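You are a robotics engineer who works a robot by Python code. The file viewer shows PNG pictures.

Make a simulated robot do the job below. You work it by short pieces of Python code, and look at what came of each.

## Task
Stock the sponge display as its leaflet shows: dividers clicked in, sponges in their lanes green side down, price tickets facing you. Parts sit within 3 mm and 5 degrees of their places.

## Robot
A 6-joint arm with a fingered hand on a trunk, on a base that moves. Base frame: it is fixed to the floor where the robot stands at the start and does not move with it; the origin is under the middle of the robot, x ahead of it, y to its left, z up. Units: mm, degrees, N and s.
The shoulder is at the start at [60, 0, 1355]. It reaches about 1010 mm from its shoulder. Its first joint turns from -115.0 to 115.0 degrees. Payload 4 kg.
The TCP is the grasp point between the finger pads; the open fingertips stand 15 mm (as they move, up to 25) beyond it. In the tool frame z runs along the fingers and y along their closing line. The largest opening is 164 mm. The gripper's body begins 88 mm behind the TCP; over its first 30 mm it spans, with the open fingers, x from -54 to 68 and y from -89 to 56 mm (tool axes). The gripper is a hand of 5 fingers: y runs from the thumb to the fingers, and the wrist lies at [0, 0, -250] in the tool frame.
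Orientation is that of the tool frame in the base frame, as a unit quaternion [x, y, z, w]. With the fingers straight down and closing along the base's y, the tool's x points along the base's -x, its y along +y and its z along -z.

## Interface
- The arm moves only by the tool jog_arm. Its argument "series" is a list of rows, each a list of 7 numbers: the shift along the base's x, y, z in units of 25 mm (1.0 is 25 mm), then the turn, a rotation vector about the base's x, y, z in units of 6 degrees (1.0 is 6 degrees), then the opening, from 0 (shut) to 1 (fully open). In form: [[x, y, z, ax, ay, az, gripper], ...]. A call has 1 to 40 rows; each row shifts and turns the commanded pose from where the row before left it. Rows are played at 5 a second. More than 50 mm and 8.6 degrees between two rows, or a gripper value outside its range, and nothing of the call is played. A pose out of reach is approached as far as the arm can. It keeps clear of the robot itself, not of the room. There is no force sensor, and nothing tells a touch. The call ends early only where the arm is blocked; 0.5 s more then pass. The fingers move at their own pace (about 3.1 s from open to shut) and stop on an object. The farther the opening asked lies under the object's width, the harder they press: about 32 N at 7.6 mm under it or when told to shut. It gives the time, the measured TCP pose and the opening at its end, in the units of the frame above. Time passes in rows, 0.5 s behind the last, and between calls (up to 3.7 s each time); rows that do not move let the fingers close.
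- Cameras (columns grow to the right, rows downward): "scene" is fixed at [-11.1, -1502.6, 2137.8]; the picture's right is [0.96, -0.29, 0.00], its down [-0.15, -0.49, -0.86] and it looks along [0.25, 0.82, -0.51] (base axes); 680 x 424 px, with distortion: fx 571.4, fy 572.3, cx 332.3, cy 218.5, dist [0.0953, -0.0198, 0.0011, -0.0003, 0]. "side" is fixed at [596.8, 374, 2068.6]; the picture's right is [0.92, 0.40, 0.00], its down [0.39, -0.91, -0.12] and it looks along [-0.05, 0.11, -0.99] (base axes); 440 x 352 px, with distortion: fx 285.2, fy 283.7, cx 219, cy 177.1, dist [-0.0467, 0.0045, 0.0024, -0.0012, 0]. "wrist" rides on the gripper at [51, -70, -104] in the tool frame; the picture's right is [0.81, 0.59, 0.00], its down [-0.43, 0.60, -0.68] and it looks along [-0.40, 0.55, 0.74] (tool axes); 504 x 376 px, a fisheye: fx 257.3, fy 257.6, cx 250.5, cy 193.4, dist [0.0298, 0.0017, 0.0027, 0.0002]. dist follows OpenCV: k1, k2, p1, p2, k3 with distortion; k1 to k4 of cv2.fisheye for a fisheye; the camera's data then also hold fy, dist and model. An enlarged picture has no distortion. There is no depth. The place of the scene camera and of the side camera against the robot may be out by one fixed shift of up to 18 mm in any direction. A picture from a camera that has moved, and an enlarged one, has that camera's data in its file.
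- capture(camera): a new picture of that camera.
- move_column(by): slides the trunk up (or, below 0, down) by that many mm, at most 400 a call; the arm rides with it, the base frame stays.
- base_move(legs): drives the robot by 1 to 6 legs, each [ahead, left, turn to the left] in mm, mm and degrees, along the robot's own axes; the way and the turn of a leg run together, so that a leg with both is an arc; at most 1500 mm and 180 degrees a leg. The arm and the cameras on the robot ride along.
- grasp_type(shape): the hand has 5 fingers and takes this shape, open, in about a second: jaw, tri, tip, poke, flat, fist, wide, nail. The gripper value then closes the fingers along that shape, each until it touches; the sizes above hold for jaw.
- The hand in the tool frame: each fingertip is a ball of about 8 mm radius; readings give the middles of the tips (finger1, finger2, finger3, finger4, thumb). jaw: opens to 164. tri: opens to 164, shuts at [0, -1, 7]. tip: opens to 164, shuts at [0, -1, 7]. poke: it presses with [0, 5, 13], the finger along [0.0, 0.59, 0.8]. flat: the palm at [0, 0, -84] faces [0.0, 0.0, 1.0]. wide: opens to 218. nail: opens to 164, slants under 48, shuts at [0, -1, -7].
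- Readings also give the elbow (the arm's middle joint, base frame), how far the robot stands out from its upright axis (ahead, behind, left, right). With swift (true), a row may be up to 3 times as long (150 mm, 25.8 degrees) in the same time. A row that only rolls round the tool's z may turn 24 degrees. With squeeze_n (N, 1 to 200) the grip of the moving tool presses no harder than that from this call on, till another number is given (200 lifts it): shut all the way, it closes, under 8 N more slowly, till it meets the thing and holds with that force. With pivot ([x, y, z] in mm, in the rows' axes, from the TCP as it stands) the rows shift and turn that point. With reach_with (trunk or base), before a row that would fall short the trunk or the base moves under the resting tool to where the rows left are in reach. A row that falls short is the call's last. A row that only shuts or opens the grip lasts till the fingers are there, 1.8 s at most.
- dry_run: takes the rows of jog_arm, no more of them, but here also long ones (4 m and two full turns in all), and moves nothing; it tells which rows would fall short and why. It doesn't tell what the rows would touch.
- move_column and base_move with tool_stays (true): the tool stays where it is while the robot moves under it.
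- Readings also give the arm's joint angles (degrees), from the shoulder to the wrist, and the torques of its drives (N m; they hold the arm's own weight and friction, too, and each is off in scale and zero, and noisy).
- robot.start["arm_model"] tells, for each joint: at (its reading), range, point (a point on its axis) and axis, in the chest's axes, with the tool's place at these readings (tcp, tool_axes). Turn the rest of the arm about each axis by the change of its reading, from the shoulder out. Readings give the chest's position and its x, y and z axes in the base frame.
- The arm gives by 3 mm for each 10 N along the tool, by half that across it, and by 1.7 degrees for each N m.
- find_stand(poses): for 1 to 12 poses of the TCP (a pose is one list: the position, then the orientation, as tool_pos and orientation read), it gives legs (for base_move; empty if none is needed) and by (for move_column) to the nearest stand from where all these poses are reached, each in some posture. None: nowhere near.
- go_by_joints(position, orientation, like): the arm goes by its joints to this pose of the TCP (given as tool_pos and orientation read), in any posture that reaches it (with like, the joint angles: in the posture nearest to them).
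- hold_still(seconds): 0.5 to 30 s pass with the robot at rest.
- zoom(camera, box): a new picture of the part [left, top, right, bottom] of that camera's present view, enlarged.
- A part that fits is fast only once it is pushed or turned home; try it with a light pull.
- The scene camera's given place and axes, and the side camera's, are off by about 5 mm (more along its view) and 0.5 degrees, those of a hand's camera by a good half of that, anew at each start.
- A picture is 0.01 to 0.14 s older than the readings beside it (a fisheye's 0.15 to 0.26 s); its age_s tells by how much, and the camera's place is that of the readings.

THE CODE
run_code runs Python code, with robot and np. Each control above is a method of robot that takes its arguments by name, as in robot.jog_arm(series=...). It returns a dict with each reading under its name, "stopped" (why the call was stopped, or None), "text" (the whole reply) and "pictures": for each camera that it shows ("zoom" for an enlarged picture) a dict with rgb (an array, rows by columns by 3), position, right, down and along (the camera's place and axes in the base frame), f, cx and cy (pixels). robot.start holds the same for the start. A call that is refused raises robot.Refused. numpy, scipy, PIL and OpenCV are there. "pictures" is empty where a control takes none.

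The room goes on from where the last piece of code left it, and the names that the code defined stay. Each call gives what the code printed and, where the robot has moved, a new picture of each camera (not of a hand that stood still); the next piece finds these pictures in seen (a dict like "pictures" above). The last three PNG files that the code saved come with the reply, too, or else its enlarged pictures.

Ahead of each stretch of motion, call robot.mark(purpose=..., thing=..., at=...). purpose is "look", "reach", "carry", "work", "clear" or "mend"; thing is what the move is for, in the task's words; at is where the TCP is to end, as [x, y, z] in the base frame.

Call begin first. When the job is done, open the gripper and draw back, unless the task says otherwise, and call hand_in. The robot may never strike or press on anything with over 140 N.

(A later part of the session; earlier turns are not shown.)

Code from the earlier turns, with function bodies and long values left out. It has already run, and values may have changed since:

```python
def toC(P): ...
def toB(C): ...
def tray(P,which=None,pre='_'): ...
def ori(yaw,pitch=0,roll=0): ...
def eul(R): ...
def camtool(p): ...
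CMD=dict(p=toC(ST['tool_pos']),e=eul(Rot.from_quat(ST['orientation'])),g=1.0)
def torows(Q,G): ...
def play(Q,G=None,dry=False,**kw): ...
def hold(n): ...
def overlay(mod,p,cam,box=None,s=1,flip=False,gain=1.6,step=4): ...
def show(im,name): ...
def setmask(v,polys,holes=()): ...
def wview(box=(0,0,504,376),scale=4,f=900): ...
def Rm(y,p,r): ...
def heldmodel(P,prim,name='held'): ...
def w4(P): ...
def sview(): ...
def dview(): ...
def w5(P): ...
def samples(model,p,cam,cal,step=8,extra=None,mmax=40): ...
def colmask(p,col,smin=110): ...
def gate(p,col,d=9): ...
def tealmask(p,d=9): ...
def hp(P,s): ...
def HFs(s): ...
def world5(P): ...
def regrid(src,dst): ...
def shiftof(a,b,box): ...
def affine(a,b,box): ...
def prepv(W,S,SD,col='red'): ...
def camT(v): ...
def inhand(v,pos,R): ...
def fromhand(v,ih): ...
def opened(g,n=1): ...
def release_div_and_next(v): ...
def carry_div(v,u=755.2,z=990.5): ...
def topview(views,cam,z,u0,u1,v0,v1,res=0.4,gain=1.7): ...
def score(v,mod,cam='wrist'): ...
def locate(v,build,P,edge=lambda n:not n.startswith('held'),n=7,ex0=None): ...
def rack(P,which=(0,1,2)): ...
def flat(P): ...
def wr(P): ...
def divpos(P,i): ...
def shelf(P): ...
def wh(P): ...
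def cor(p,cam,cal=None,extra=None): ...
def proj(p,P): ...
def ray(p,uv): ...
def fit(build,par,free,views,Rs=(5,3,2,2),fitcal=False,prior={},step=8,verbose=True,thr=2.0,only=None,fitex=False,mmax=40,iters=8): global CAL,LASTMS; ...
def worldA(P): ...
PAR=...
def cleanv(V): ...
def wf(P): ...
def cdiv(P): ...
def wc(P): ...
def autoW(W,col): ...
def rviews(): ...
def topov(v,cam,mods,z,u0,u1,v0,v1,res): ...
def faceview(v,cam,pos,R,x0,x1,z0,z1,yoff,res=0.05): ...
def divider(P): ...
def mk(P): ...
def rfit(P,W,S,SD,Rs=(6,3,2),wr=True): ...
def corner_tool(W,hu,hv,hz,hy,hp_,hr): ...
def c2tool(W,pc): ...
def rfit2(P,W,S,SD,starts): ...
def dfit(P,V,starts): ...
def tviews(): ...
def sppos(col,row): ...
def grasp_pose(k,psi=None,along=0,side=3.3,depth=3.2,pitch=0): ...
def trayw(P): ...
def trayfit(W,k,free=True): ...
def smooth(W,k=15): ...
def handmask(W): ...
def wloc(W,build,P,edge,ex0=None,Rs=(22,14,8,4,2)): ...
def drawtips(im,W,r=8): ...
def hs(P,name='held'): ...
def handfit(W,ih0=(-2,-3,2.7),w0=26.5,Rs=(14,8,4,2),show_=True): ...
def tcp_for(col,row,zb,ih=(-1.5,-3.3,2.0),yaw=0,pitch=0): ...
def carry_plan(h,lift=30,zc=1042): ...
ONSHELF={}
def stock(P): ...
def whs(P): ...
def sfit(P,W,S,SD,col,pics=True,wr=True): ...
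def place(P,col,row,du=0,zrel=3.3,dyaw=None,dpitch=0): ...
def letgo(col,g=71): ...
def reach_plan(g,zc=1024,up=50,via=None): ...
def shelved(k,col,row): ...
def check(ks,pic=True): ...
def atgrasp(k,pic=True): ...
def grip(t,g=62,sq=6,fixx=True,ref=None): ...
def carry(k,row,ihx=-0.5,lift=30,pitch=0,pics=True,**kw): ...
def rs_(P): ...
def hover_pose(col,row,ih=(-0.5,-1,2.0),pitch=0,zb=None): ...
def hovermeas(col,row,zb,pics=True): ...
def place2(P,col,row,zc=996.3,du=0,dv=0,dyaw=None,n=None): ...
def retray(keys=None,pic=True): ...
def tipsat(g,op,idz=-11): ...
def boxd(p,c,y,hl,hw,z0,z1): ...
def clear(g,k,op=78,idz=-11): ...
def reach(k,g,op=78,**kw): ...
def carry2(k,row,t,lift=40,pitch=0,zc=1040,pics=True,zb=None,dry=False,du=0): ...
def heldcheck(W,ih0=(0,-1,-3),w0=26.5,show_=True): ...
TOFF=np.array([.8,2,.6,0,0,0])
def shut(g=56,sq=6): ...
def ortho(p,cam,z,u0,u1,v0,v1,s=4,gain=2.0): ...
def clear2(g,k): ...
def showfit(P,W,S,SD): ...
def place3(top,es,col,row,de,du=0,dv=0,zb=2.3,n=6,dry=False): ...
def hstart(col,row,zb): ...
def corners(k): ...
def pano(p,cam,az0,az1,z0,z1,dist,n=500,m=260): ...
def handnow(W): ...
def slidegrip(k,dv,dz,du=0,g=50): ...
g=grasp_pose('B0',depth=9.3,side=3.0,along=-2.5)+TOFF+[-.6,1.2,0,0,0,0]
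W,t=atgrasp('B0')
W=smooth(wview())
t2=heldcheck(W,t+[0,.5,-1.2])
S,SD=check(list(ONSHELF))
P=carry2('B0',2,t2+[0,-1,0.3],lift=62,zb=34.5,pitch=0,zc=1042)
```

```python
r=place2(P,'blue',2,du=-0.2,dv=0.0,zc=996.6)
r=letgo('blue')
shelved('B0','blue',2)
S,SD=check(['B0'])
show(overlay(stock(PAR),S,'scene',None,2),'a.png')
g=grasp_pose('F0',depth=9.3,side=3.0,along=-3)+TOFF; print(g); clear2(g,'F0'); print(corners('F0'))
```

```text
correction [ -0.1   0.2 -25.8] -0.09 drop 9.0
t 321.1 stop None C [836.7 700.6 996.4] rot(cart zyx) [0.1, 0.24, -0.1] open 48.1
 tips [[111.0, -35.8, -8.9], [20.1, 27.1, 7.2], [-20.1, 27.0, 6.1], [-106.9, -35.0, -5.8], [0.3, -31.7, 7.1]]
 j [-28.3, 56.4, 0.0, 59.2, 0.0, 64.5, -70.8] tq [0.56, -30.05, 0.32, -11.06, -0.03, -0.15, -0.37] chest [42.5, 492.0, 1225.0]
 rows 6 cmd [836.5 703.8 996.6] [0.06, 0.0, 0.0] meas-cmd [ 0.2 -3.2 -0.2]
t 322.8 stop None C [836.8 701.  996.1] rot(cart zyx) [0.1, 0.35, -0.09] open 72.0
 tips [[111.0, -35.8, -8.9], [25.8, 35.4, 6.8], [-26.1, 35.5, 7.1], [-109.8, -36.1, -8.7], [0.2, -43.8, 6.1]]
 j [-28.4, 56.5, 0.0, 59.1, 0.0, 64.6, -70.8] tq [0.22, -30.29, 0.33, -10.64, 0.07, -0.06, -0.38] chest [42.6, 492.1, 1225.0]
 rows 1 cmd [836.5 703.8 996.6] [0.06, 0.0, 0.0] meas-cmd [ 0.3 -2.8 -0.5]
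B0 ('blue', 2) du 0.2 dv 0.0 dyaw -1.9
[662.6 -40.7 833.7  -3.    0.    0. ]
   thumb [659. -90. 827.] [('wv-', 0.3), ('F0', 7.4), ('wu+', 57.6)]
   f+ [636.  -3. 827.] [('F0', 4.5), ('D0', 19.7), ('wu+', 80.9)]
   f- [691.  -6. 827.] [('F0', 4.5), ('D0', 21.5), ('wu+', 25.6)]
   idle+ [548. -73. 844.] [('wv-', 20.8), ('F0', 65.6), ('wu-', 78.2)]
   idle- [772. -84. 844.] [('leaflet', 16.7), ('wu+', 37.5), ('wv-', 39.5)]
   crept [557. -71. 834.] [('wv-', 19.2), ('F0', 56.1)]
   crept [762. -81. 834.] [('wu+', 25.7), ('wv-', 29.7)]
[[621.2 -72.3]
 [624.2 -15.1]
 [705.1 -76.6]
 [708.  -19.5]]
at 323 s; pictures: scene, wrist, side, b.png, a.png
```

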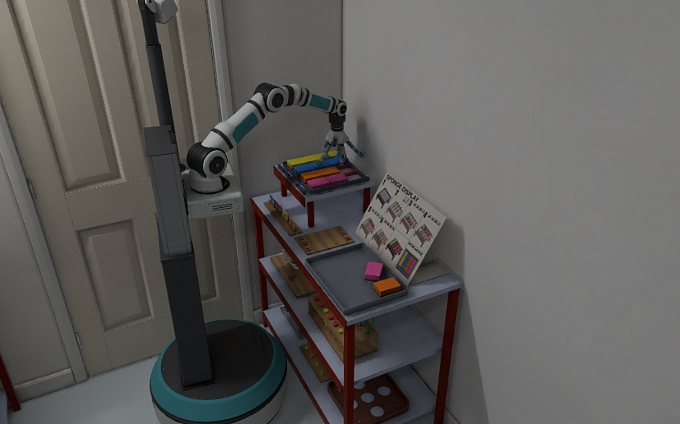

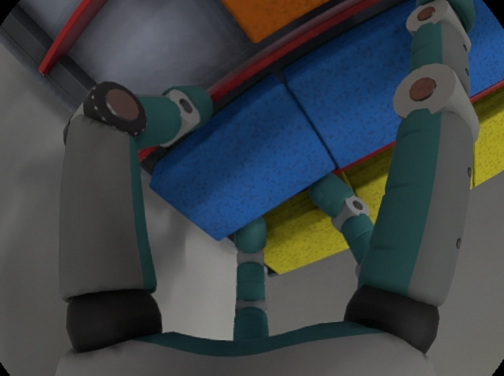

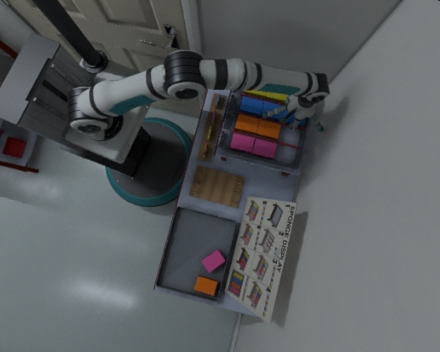

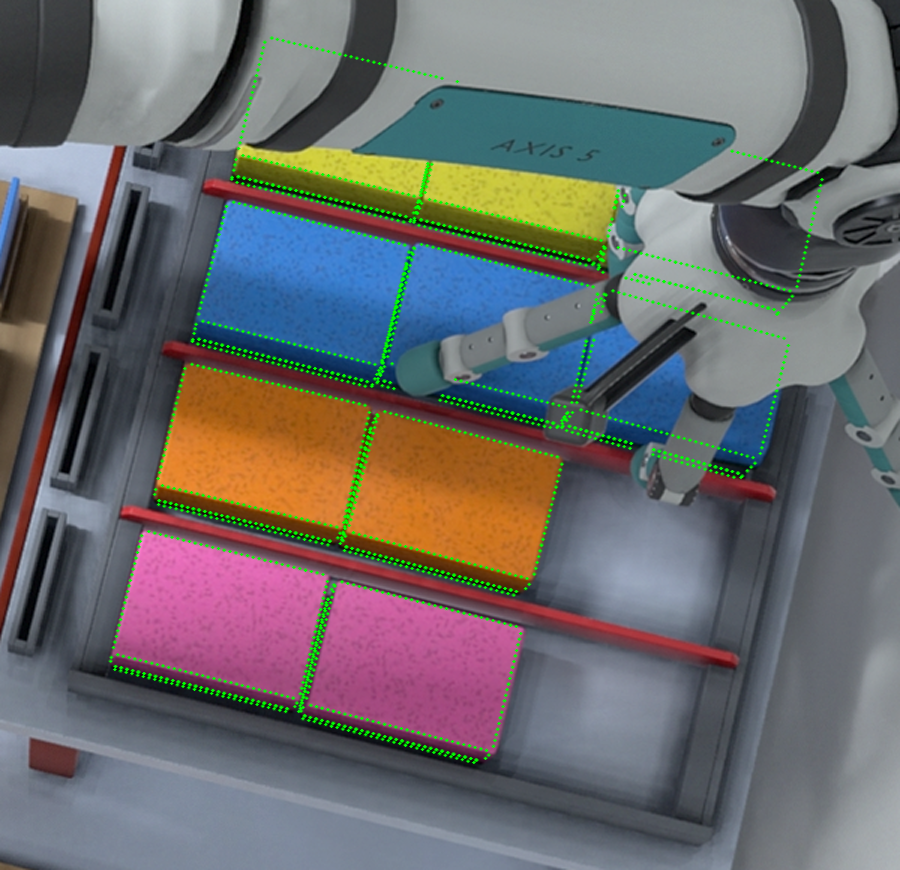

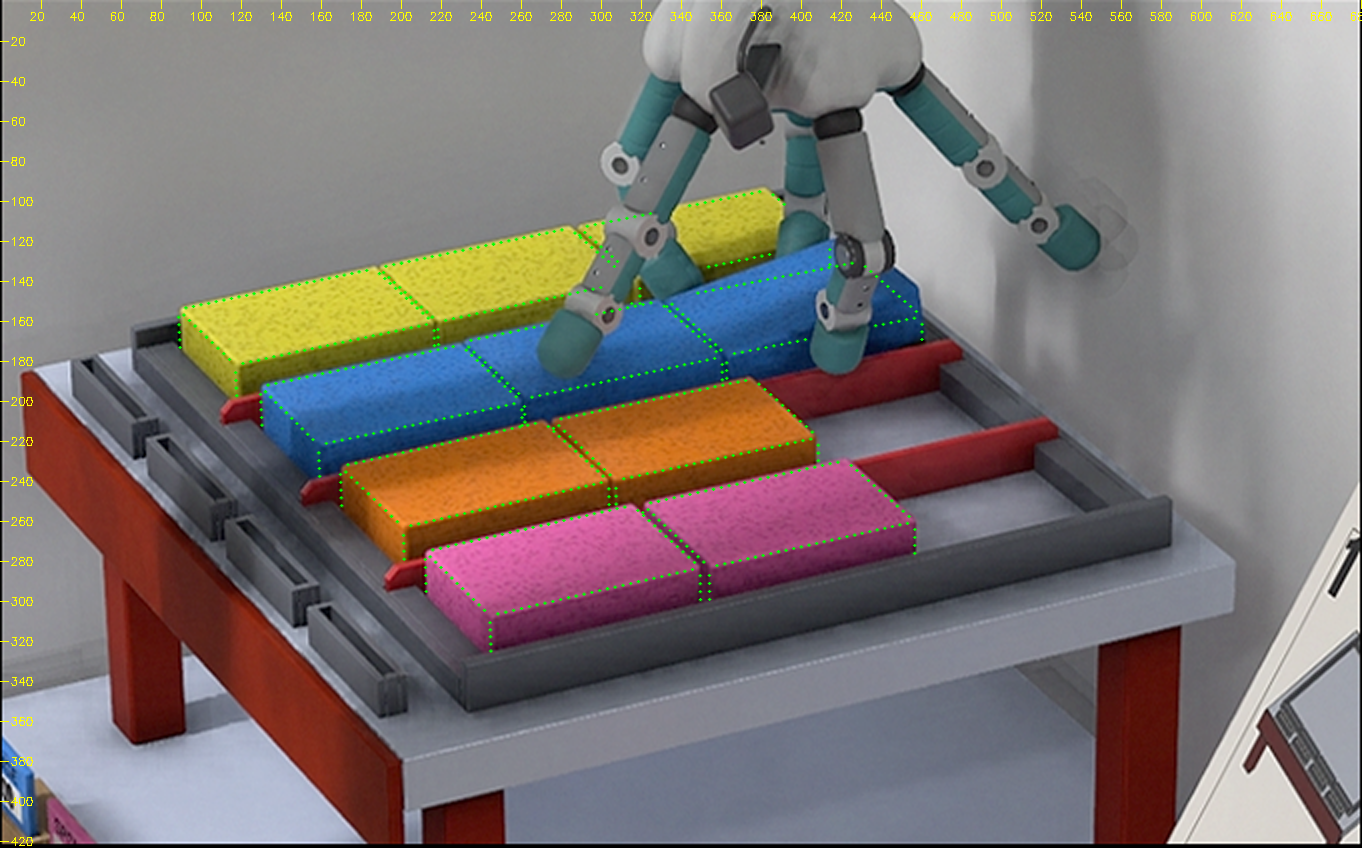

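```python
W=smooth(wview()); S,SD=sview(),dview()
for p in (S,SD):
    p.pop('gate',None); p['edge']=lambda n:n.startswith('held'); p['mask']=tealmask(p,7)
V=[(S,'scene'),(SD,'side')]
del ONSHELF['B0']
P0=dict(PAR); P0.update(hu_=840,hv_=702,hz_=996,hy_=0,hp_=-8,hr_=0,hW=28.6)
wloc(W,whs,P0,lambda n:not n.startswith('held'),Rs=(14,8,4,2)); W['edge']=lambda n:n.startswith('held')
P1=fit(whs,P0,HFs('_'),V,Rs=(6,4,3,2),step=5)
P2=fit(whs,P1,HFs('_'),V+[(W,'wrist')],Rs=(8,5,3,2),step=5)
W['edge']=lambda n:True
showfit(P2,W,S,SD)
print(np.round(toC(whs(P2)['heldg'][0]),1)); print(np.round(toC(whs(P2)['held'][0]),1))
print(handnow(W))
```

```text
cost 39.6 n [351] med px [0.8]

ex [array([-0.75,  0.4 , -0.28,  0.17, -0.19, -0.26])]
cost 15.8 n [58, 122] med px [0.33, 0.26]
hu_=840.70(0.22), hv_=700.89(0.25), hz_=996.97(0.32), hy_=-0.24(0.36), hp_=-8.18(0.45), hr_=1.58(0.51)
cost 49.2 n [64, 94, 467] med px [0.78, 0.61, 0.32]
hu_=840.16(0.04), hv_=701.43(0.06), hz_=996.88(0.10), hy_=-0.44(0.07), hp_=-8.88(0.18), hr_=-0.17(0.21)
[[802.9 673.  961.9]
 [802.  673.1 968. ]
 [803.4 730.2 961.7]
 [802.4 730.3 967.8]
 [885.9 672.4 974.8]
 [884.9 672.4 980.9]
 [886.3 729.6 974.6]
 [885.4 729.6 980.7]]
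[[ 802.   673.1  968. ]
 [ 798.5  673.2  990.5]
 [ 802.4  730.3  967.8]
 [ 798.9  730.3  990.3]
 [ 884.9  672.4  980.9]
 [ 881.4  672.5 1003.4]
 [ 885.4  729.6  980.7]
 [ 881.9  729.7 1003.3]]
(array([837.4, 700.5, 997.1]), array([[ 726.5,  664.6, 1006.5],
       [ 811.5,  735.8,  990.2],
       [ 863.4,  736. ,  989.8],
       [ 947.3,  664.7, 1005.8],
       [ 837.3,  656.7,  991.3]]))
at 323 s; pictures: a.png, c.png
```

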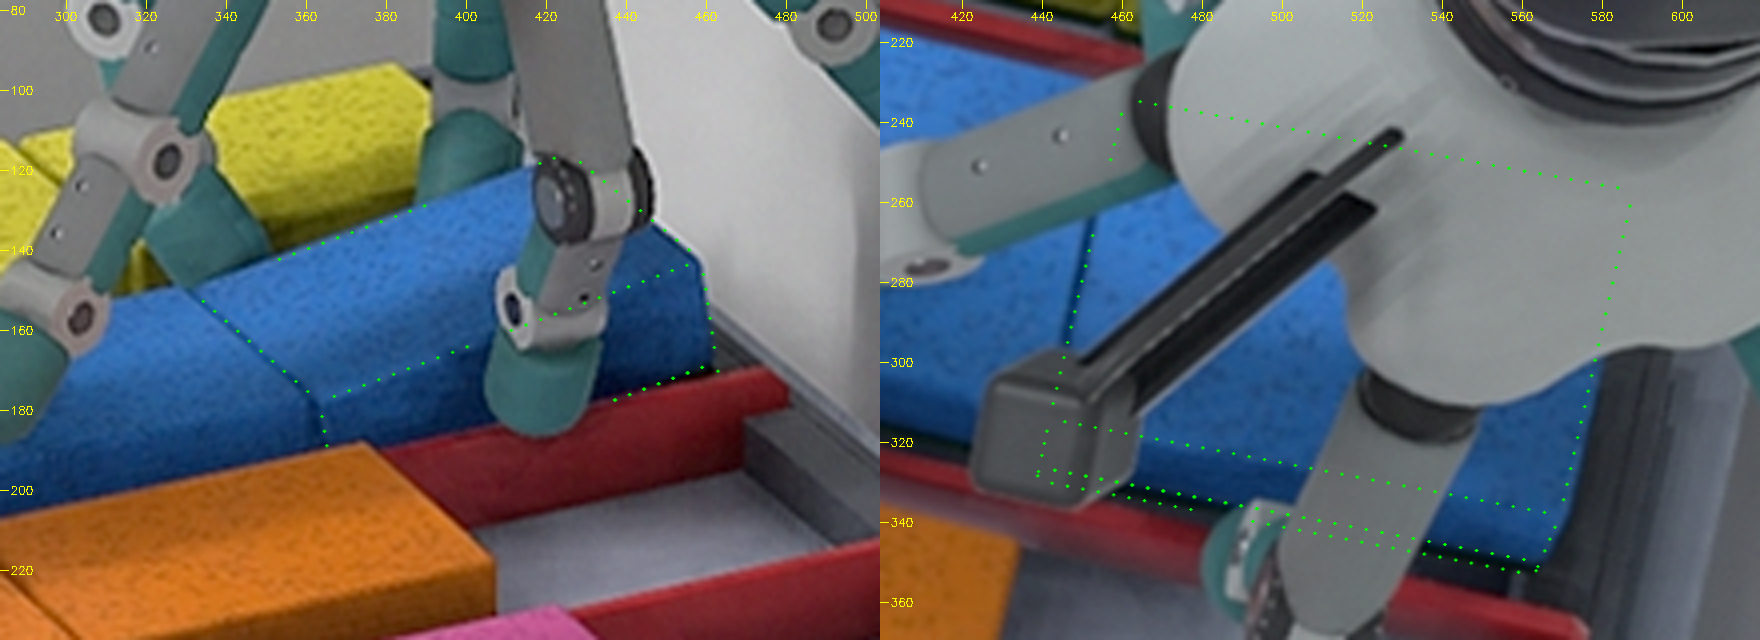

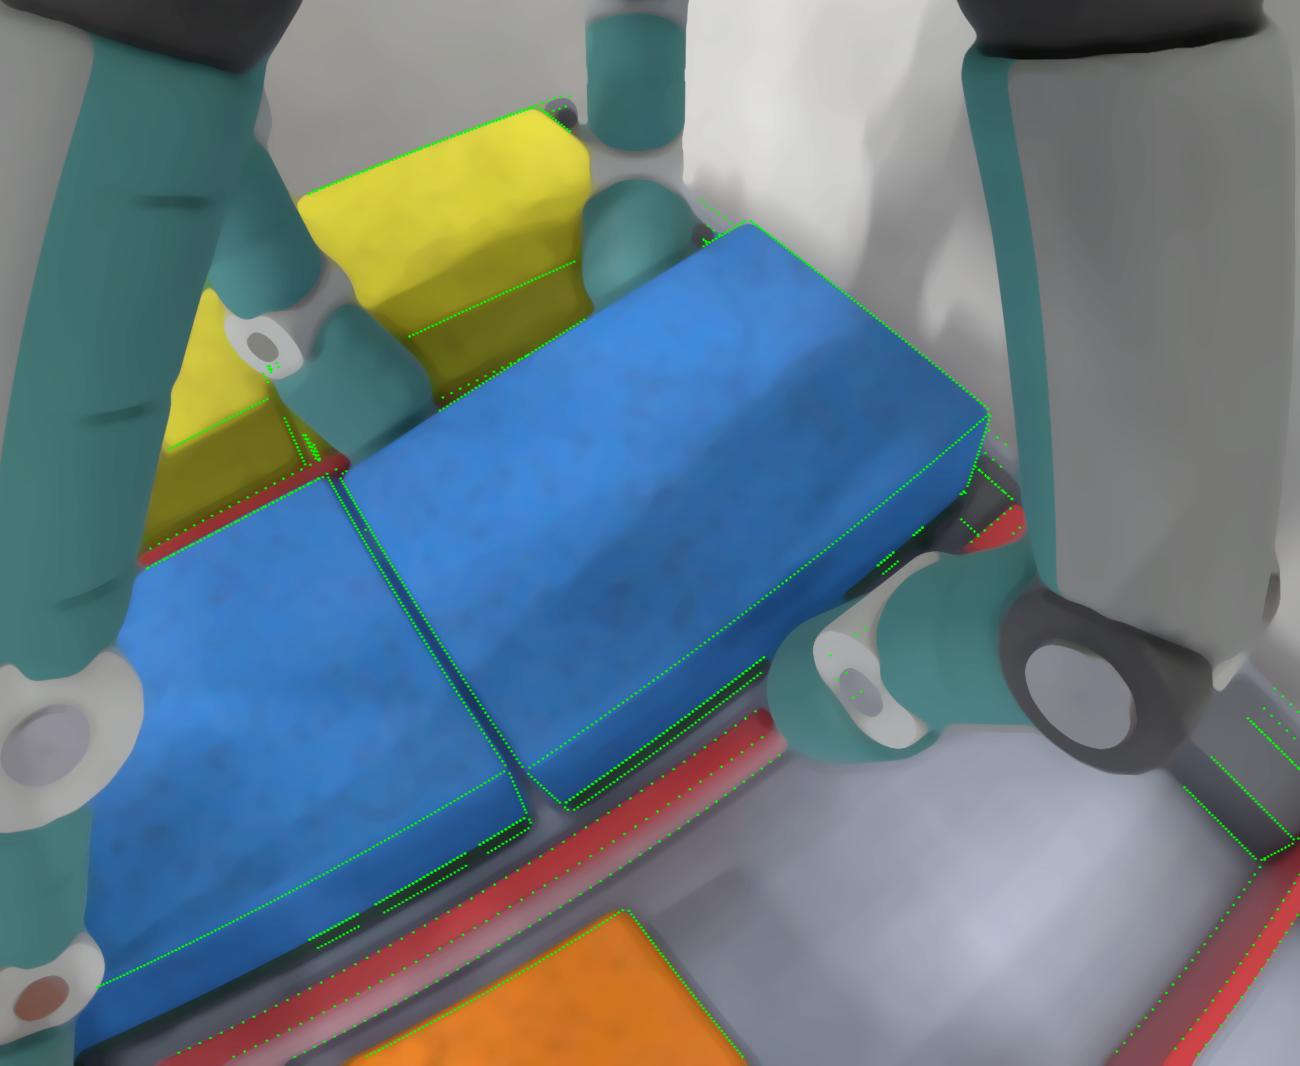

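```python
print(PAR['du']+PAR['Li'])
a=np.r_[CMD['p'],CMD['e']]; piv=np.array([803,704,961.5]); e=a[3:]+[0,2.5,0]; dR=Rm(*e)@Rm(*a[3:]).T
b=np.r_[piv+dR@(a[:3]-piv)+[-2.6,0,0.6],e]; print(a,b)
m=np.r_[a[:3]+[-1.6,0,0.3],a[3:]+[0,.6,0]]
robot.mark(purpose='mend',thing='blue sponge',at=toB(b[:3]).tolist())
r=play(np.array([a,a,m,b]),56/164,squeeze_n=6)
def tiltfit(P0,Rs=(5,3,2)):
    W=smooth(wview()); S,SD=sview(),dview()
    for p in (S,SD):
        p.pop('gate',None); p['edge']=lambda n:n.startswith('held'); p['mask']=tealmask(p,7)
    V=[(S,'scene'),(SD,'side')]
    wloc(W,whs,P0,lambda n:not n.startswith('held'),Rs=(14,8,4,2)); W['edge']=lambda n:n.startswith('held')
    P1=fit(whs,P0,HFs('_')+['hW'],V,Rs=Rs,step=5,prior={'hW':1})
    P2=fit(whs,P1,HFs('_')+['hW'],V+[(W,'wrist')],Rs=(8,5,3,2),step=5,prior={'hW':1})
    W['edge']=lambda n:True; showfit(P2,W,S,SD)
    print(np.round(toC(whs(P2)['heldg'][0])[::2],1)); print(np.round(toC(whs(P2)['held'][0])[1::2],1)); return P2
P=tiltfit(dict(P2,hu_=839.3,hz_=996,hp_=-6.3,hW=27))
```

```text
885.3406945442086
[836.5 703.8 996.6   0.1   0.    0. ] [835.4 703.8 995.7   0.1   2.5   0. ]
t 324.7 stop None C [834.7 700.2 996.1] rot(cart zyx) [-0.0, 2.65, -0.01] open 56.7
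 tips [[98.3, -31.7, 1.4], [20.6, 27.3, 6.4], [-21.3, 28.4, 6.1], [-95.0, -30.7, 3.3], [-0.6, -36.6, 5.8]]
 j [-28.1, 58.3, 0.0, 55.8, 1.0, 68.3, -71.4] tq [0.16, -31.12, 0.12, -10.92, 0.02, -0.2, -0.36] chest [42.6, 492.0, 1225.0]
 rows 4 cmd [835.4 703.8 995.7] [0.06, 2.5, 0.0] meas-cmd [-0.7 -3.6  0.4]
cost 49.8 n [325] med px [1.15]

ex [array([-0.73, -0.17, -2.3 , -0.13, -0.03, -0.4 ])]
cost 17.6 n [67, 102] med px [0.3, 0.34]
hu_=840.18(0.22), hv_=701.94(0.49), hz_=996.04(0.37), hy_=-0.46(0.39), hp_=-6.44(0.42), hr_=-0.43(0.69), hW=26.79(0.34)
cost 43.1 n [73, 62, 395] med px [0.58, 0.9, 0.35]
hu_=838.42(0.04), hv_=700.68(0.20), hz_=997.91(0.20), hy_=0.44(0.10), hp_=-6.03(0.30), hr_=0.51(0.26), hW=27.24(0.14)
[[800.  673.4 964.4]
 [799.5 727.9 964.9]
 [883.4 674.  973.3]
 [883.  728.5 973.7]]
[[ 796.9  673.1  993.3]
 [ 796.4  727.6  993.7]
 [ 880.4  673.8 1002.1]
 [ 879.9  728.2 1002.6]]
at 325 s; pictures: scene, wrist, side, a.png, c.png
```

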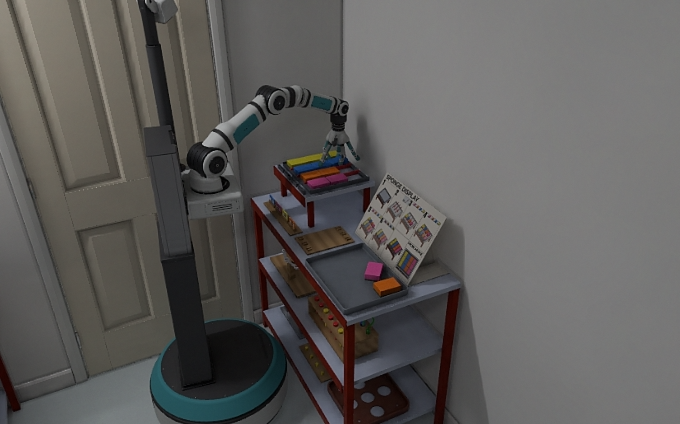

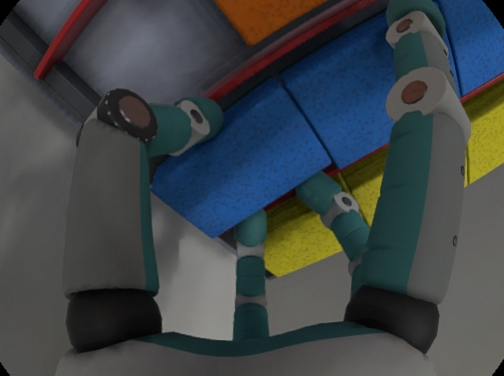

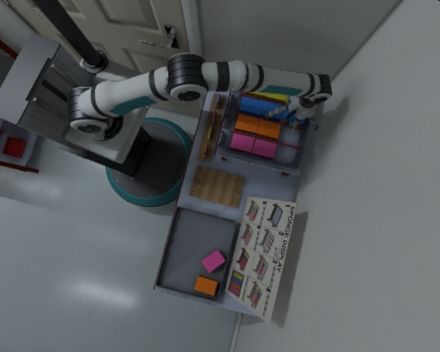

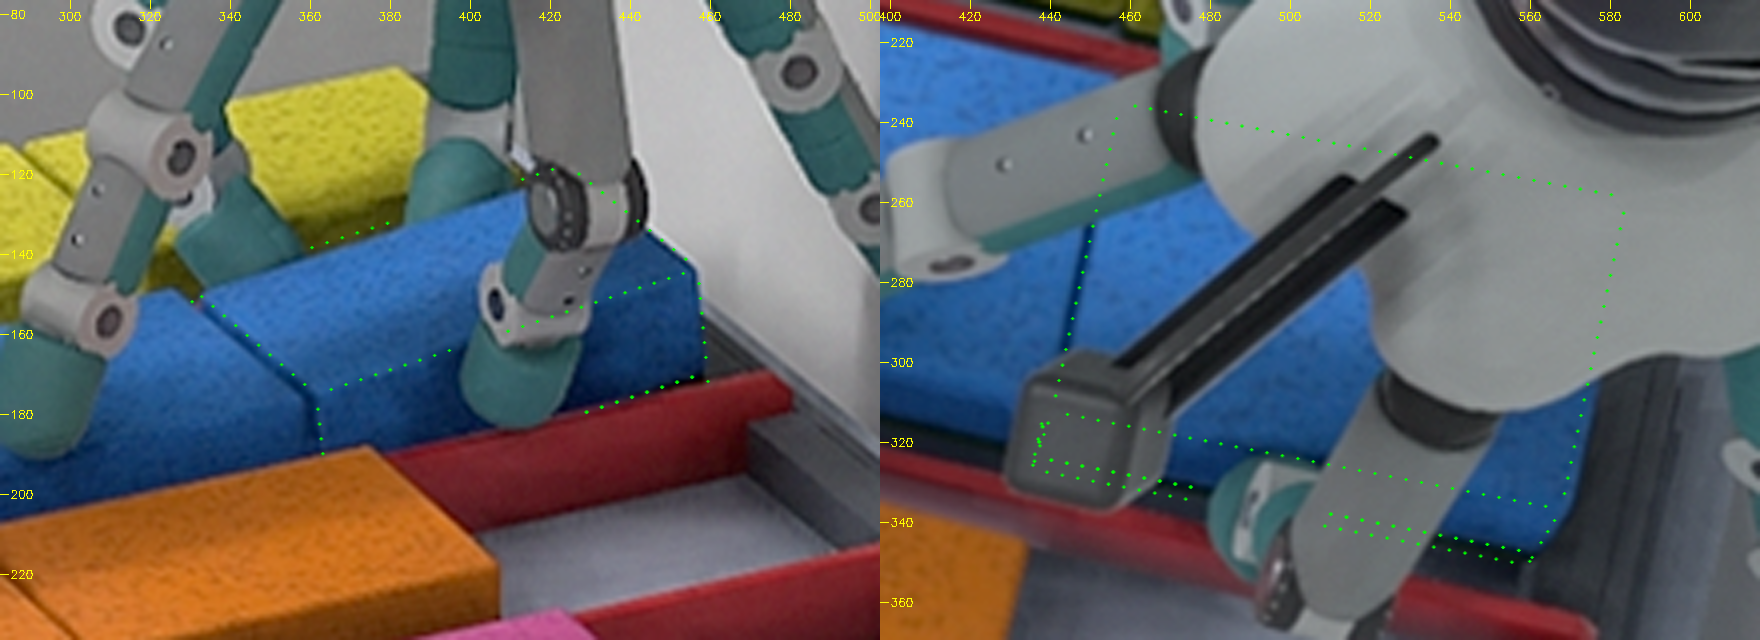

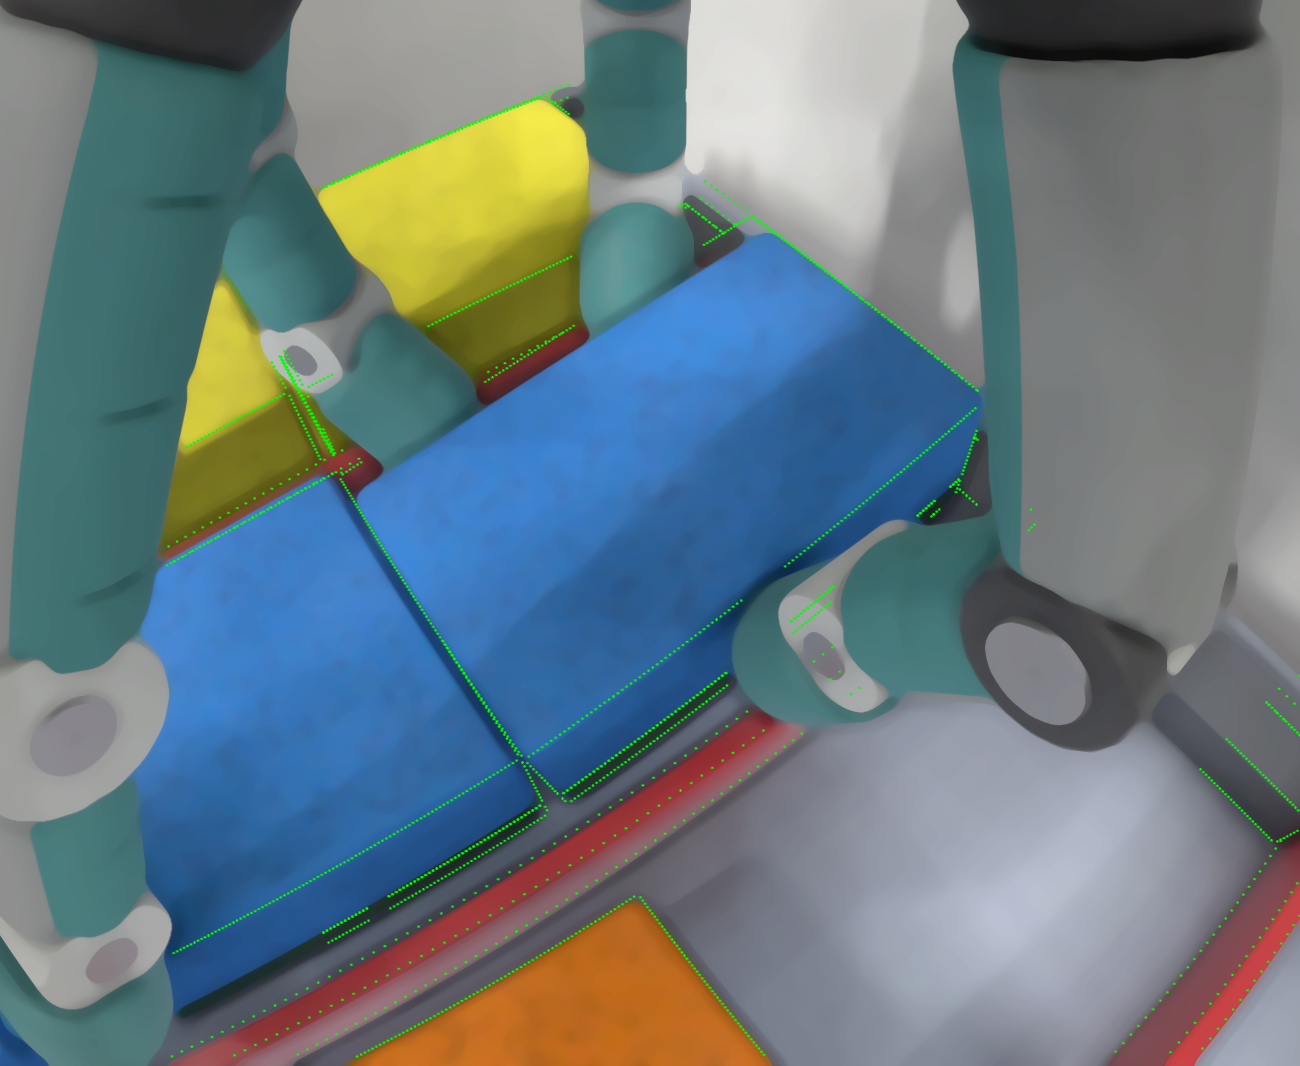

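```python
a=np.r_[CMD['p'],CMD['e']]; piv=np.array([801.5,704,962]); e=a[3:]+[0,1.5,0]; dR=Rm(*e)@Rm(*a[3:]).T
b=np.r_[piv+dR@(a[:3]-piv)+[-1.4,0.4,0.9],e]; print(b)
m=np.r_[a[:3]+[-1.0,0.2,0.3],a[3:]+[0,.5,0]]
robot.mark(purpose='mend',thing='blue sponge',at=toB(b[:3]).tolist())
r=play(np.array([m,b,b]),[56/164,56/164,70/164])
ONSHELF['B0']=('blue',2); PAR.update(B0U=841,B0V=701.8,B0Y=-.2)
S,SD=check(['B0'])
show(overlay(stock(PAR),S,'scene',(250,60,600,300),4),'a.png')
```

```text
[834.9 704.2 995.7   0.1   4.    0. ]
t 326.8 stop None C [834.7 700.6 995.9] rot(cart zyx) [0.11, 3.91, -0.02] open 71.4
 tips [[108.1, -34.4, -7.7], [24.5, 34.0, 6.3], [-23.8, 32.1, 6.5], [-109.0, -35.4, -8.5], [-0.3, -44.4, 5.9]]
 j [-28.0, 59.4, 0.0, 53.9, 1.3, 70.2, -71.6] tq [-1.05, -29.98, 0.03, -10.87, 0.47, -0.38, -0.35] chest [42.4, 491.7, 1225.0]
 rows 3 cmd [834.9 704.2 995.7] [0.06, 4.0, 0.0] meas-cmd [-0.2 -3.6  0.2]
B0 ('blue', 2) du -1.1 dv -3.8 dyaw -1.1
at 327 s; pictures: scene, wrist, side, b.png, a.png
```

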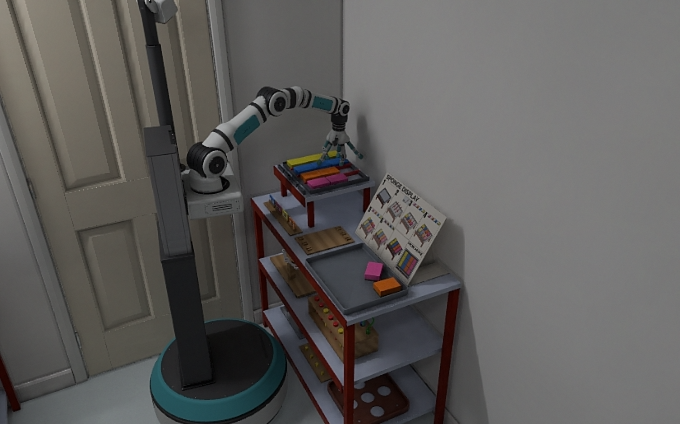

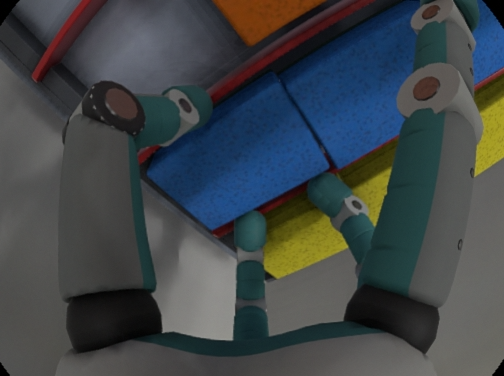

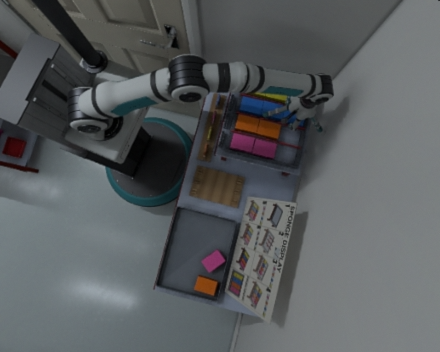

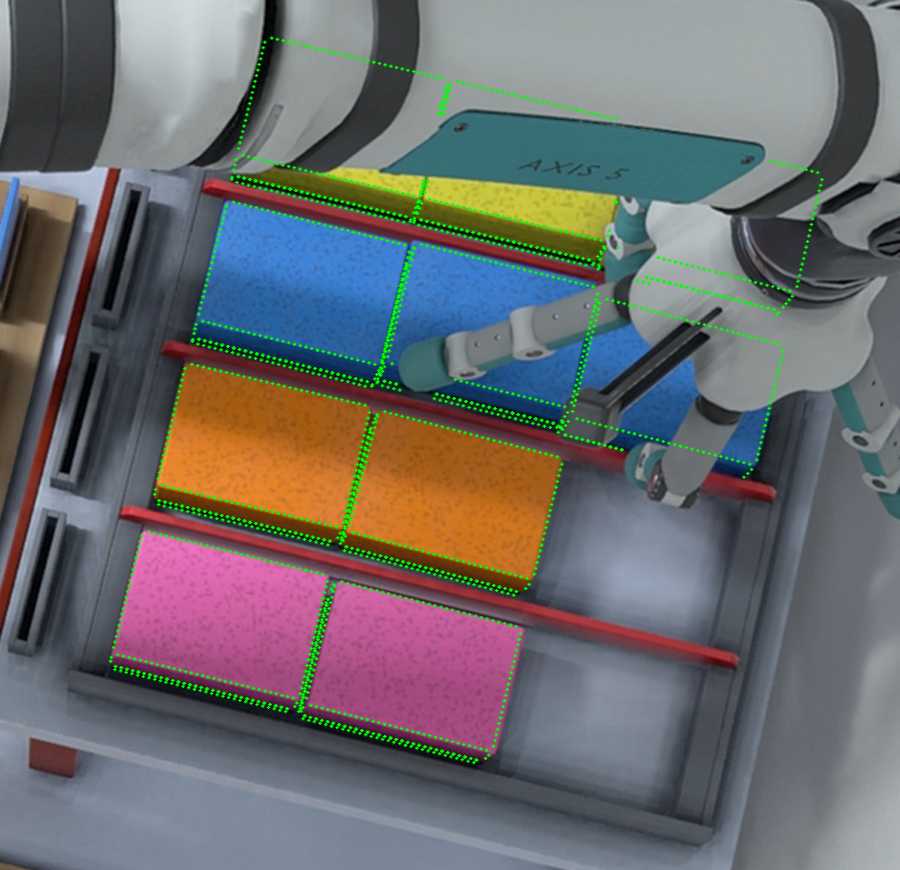

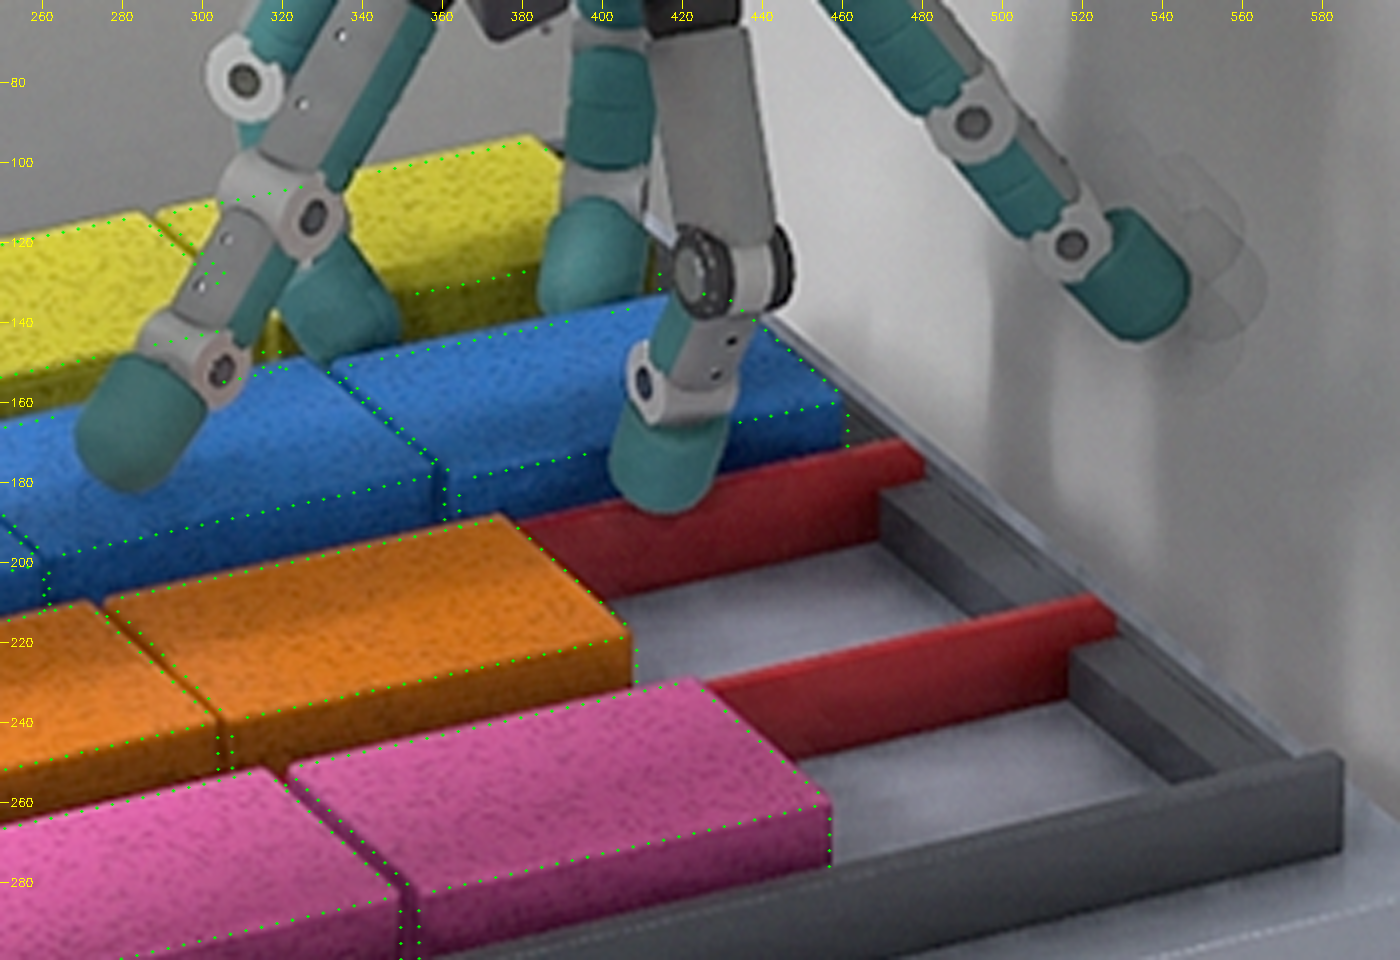

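```python
W=smooth(wview()); S,SD=sview(),dview()
def check3(ks,W,S,SD,Rs=(3,2,1.5),pic=True):
    for p in (S,SD): p['edge']=lambda n:n.startswith('sp'); p['mask']=tealmask(p,7)
    wloc(W,stock,PAR,lambda n:not any(n.startswith('sp'+k) for k in ks),Rs=(12,6,3,2)); W['edge']=lambda n:True; W['rs']=3
    P=fit(stock,PAR,[k+a for k in ks for a in 'UVY'],[(S,'scene'),(SD,'side'),(W,'wrist')],Rs=Rs,step=5,verbose=False,fitex=True); W['rs']=1.5
    for k in ks:
        t=sppos(*ONSHELF[k]); print(k,ONSHELF[k],'du %.1f dv %.1f dyaw %.1f'%(P[k+'U']-t[0],P[k+'V']-t[1],P[k+'Y']-PAR['dyaw']))
        PAR.update({k+a:P[k+a] for a in 'UVY'})
    if pic: show(overlay(stock(PAR),W,'wrist',(100,250,1550,1316),1,True),'c.png')
PAR['E1U']-=1.3; PAR['A1U']-=.5
check3(['B0','E1','A1'],W,S,SD); print(W['ex']); print(handnow(W))
show(np.hstack([ortho(SD,'side',990.3,610,900,490,840,2.6,1.6),ortho(W,'wrist',990.3,610,900,640,800,2.6,1.6)]),'b.png')
```

```text
cost 35.2 n [318] med px [0.71]

ex [array([-0.27,  1.37,  0.39,  0.16, -0.27, -0.06])]
B0 ('blue', 2) du -1.3 dv -3.0 dyaw -1.9
E1 ('blue', 1) du -1.7 dv 2.6 dyaw 0.2
A1 ('blue', 0) du -1.4 dv -0.2 dyaw 0.5
[-0.3  1.2  0.7  0.1 -0.3 -0. ]
(array([835.3, 700.3, 996.4]), array([[ 728. ,  665.9, 1011.3],
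       [ 810.4,  734.3,  991.6],
       [ 858.6,  732.4,  988.3],
       [ 944.7,  665. ,  997.8],
       [ 835.2,  655.9,  990.7]]))
at 327 s; pictures: c.png, b.png
```

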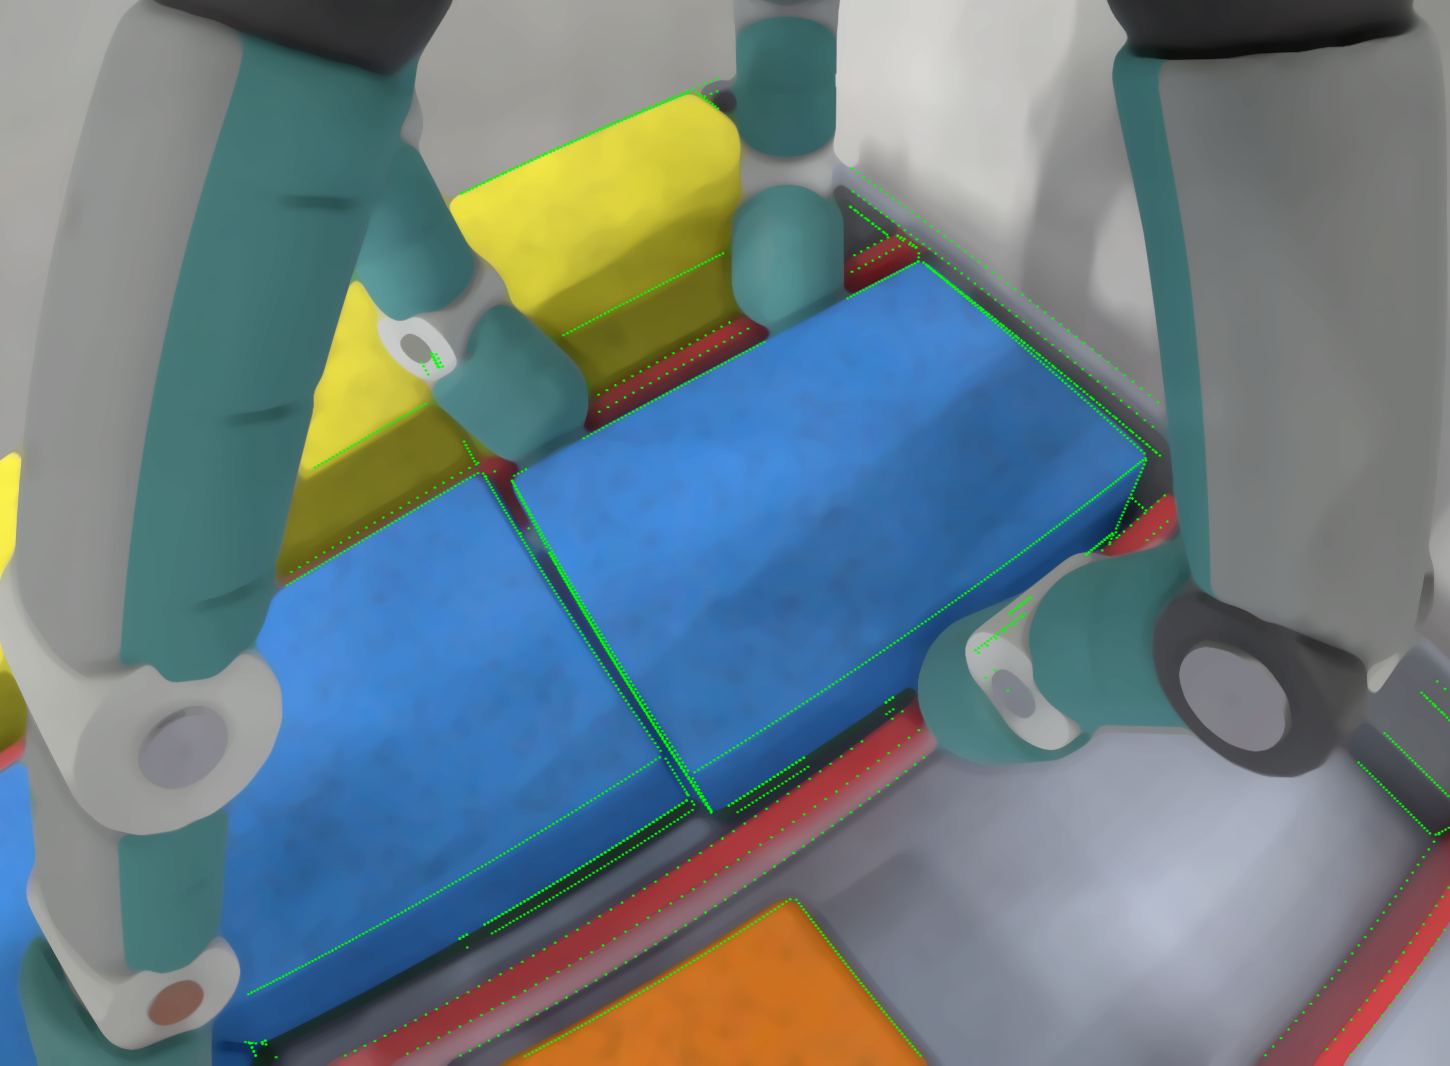

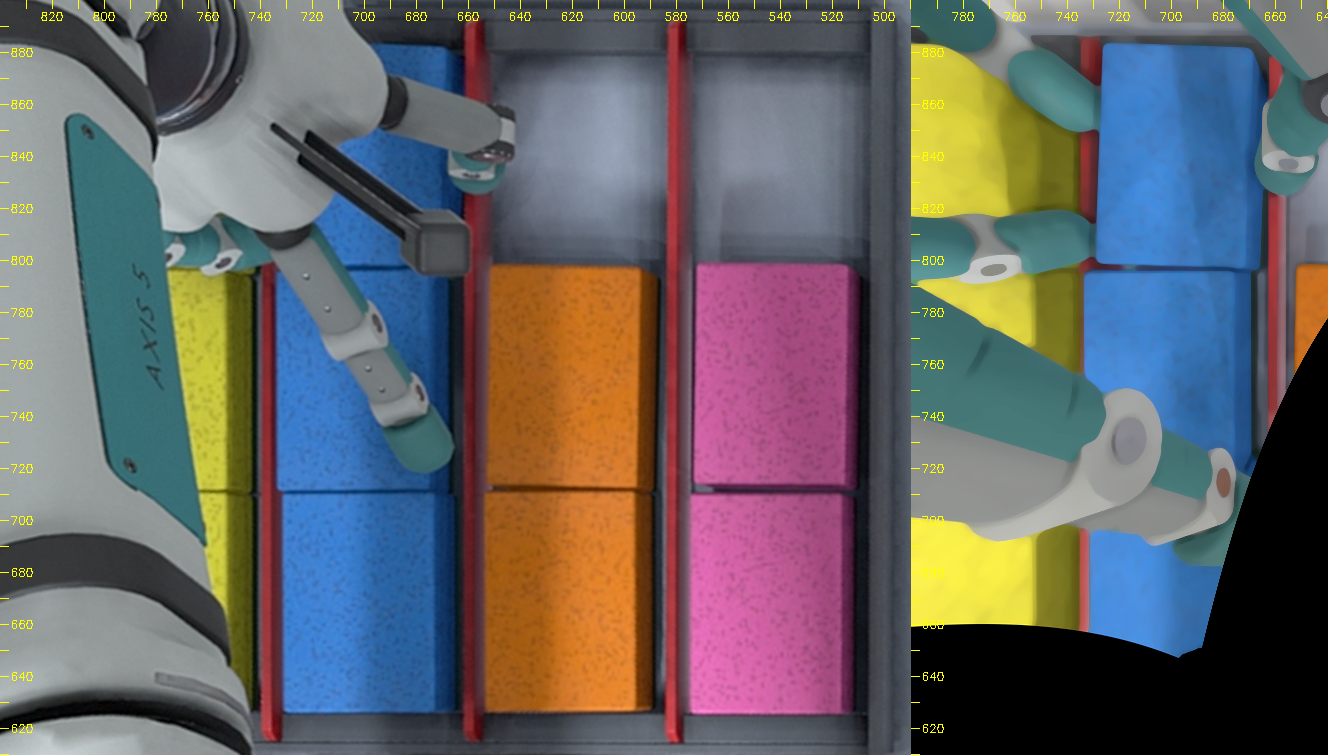

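```python
a=np.r_[CMD['p'],CMD['e']]
Q=np.array([a+[1.5,1.6,.6,0,-1.8,0],a+[3.8,3.0,.7,0,-3.4,0],a+[4.6,4.2,.5,0,-4,0],a+[4.6,5.3,.4,0,-4,0]])
robot.mark(purpose='mend',thing='blue sponge',at=toB(Q[-1,:3]).tolist())
r=play(Q,np.array([70,66,66,66])/164)
W=smooth(wview()); S,SD=sview(),dview(); PAR['B0V']+=2.5
check3(['B0','E1'],W,S,SD); print(W['ex']); print(handnow(W))
```

```text
t 328.1 stop None C [839.5 707.2 996.3] rot(cart zyx) [0.1, 0.1, 0.12] open 66.3
 tips [[110.5, -35.8, -8.0], [24.8, 32.9, 5.7], [-23.8, 32.1, 6.5], [-112.3, -35.9, -9.3], [0.3, -41.2, 6.6]]
 j [-28.7, 57.3, 0.0, 57.7, 0.2, 65.0, -70.5] tq [0.1, -30.89, 0.33, -10.61, 0.12, -0.15, -0.35] chest [42.7, 492.2, 1224.9]
 rows 4 cmd [839.5 709.5 996.1] [0.06, 0.0, 0.0] meas-cmd [ 0.1 -2.3  0.2]
cost 38.9 n [315] med px [0.95]

ex [array([ 0.89,  1.  , -0.38,  0.2 , -0.21, -0.17])]
B0 ('blue', 2) du -1.3 dv -0.0 dyaw -3.3
E1 ('blue', 1) du -1.6 dv 2.7 dyaw 0.5
[ 0.9  1.  -0.4  0.2 -0.2 -0.2]
(array([840.4, 705.9, 997.6]), array([[ 730. ,  670.1, 1005.7],
       [ 815.6,  738.8,  991.8],
       [ 864.2,  738. ,  991. ],
       [ 952.8,  670.1, 1007.1],
       [ 840.2,  664.7,  991.2]]))
at 328 s; pictures: scene, wrist, side, c.png
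```

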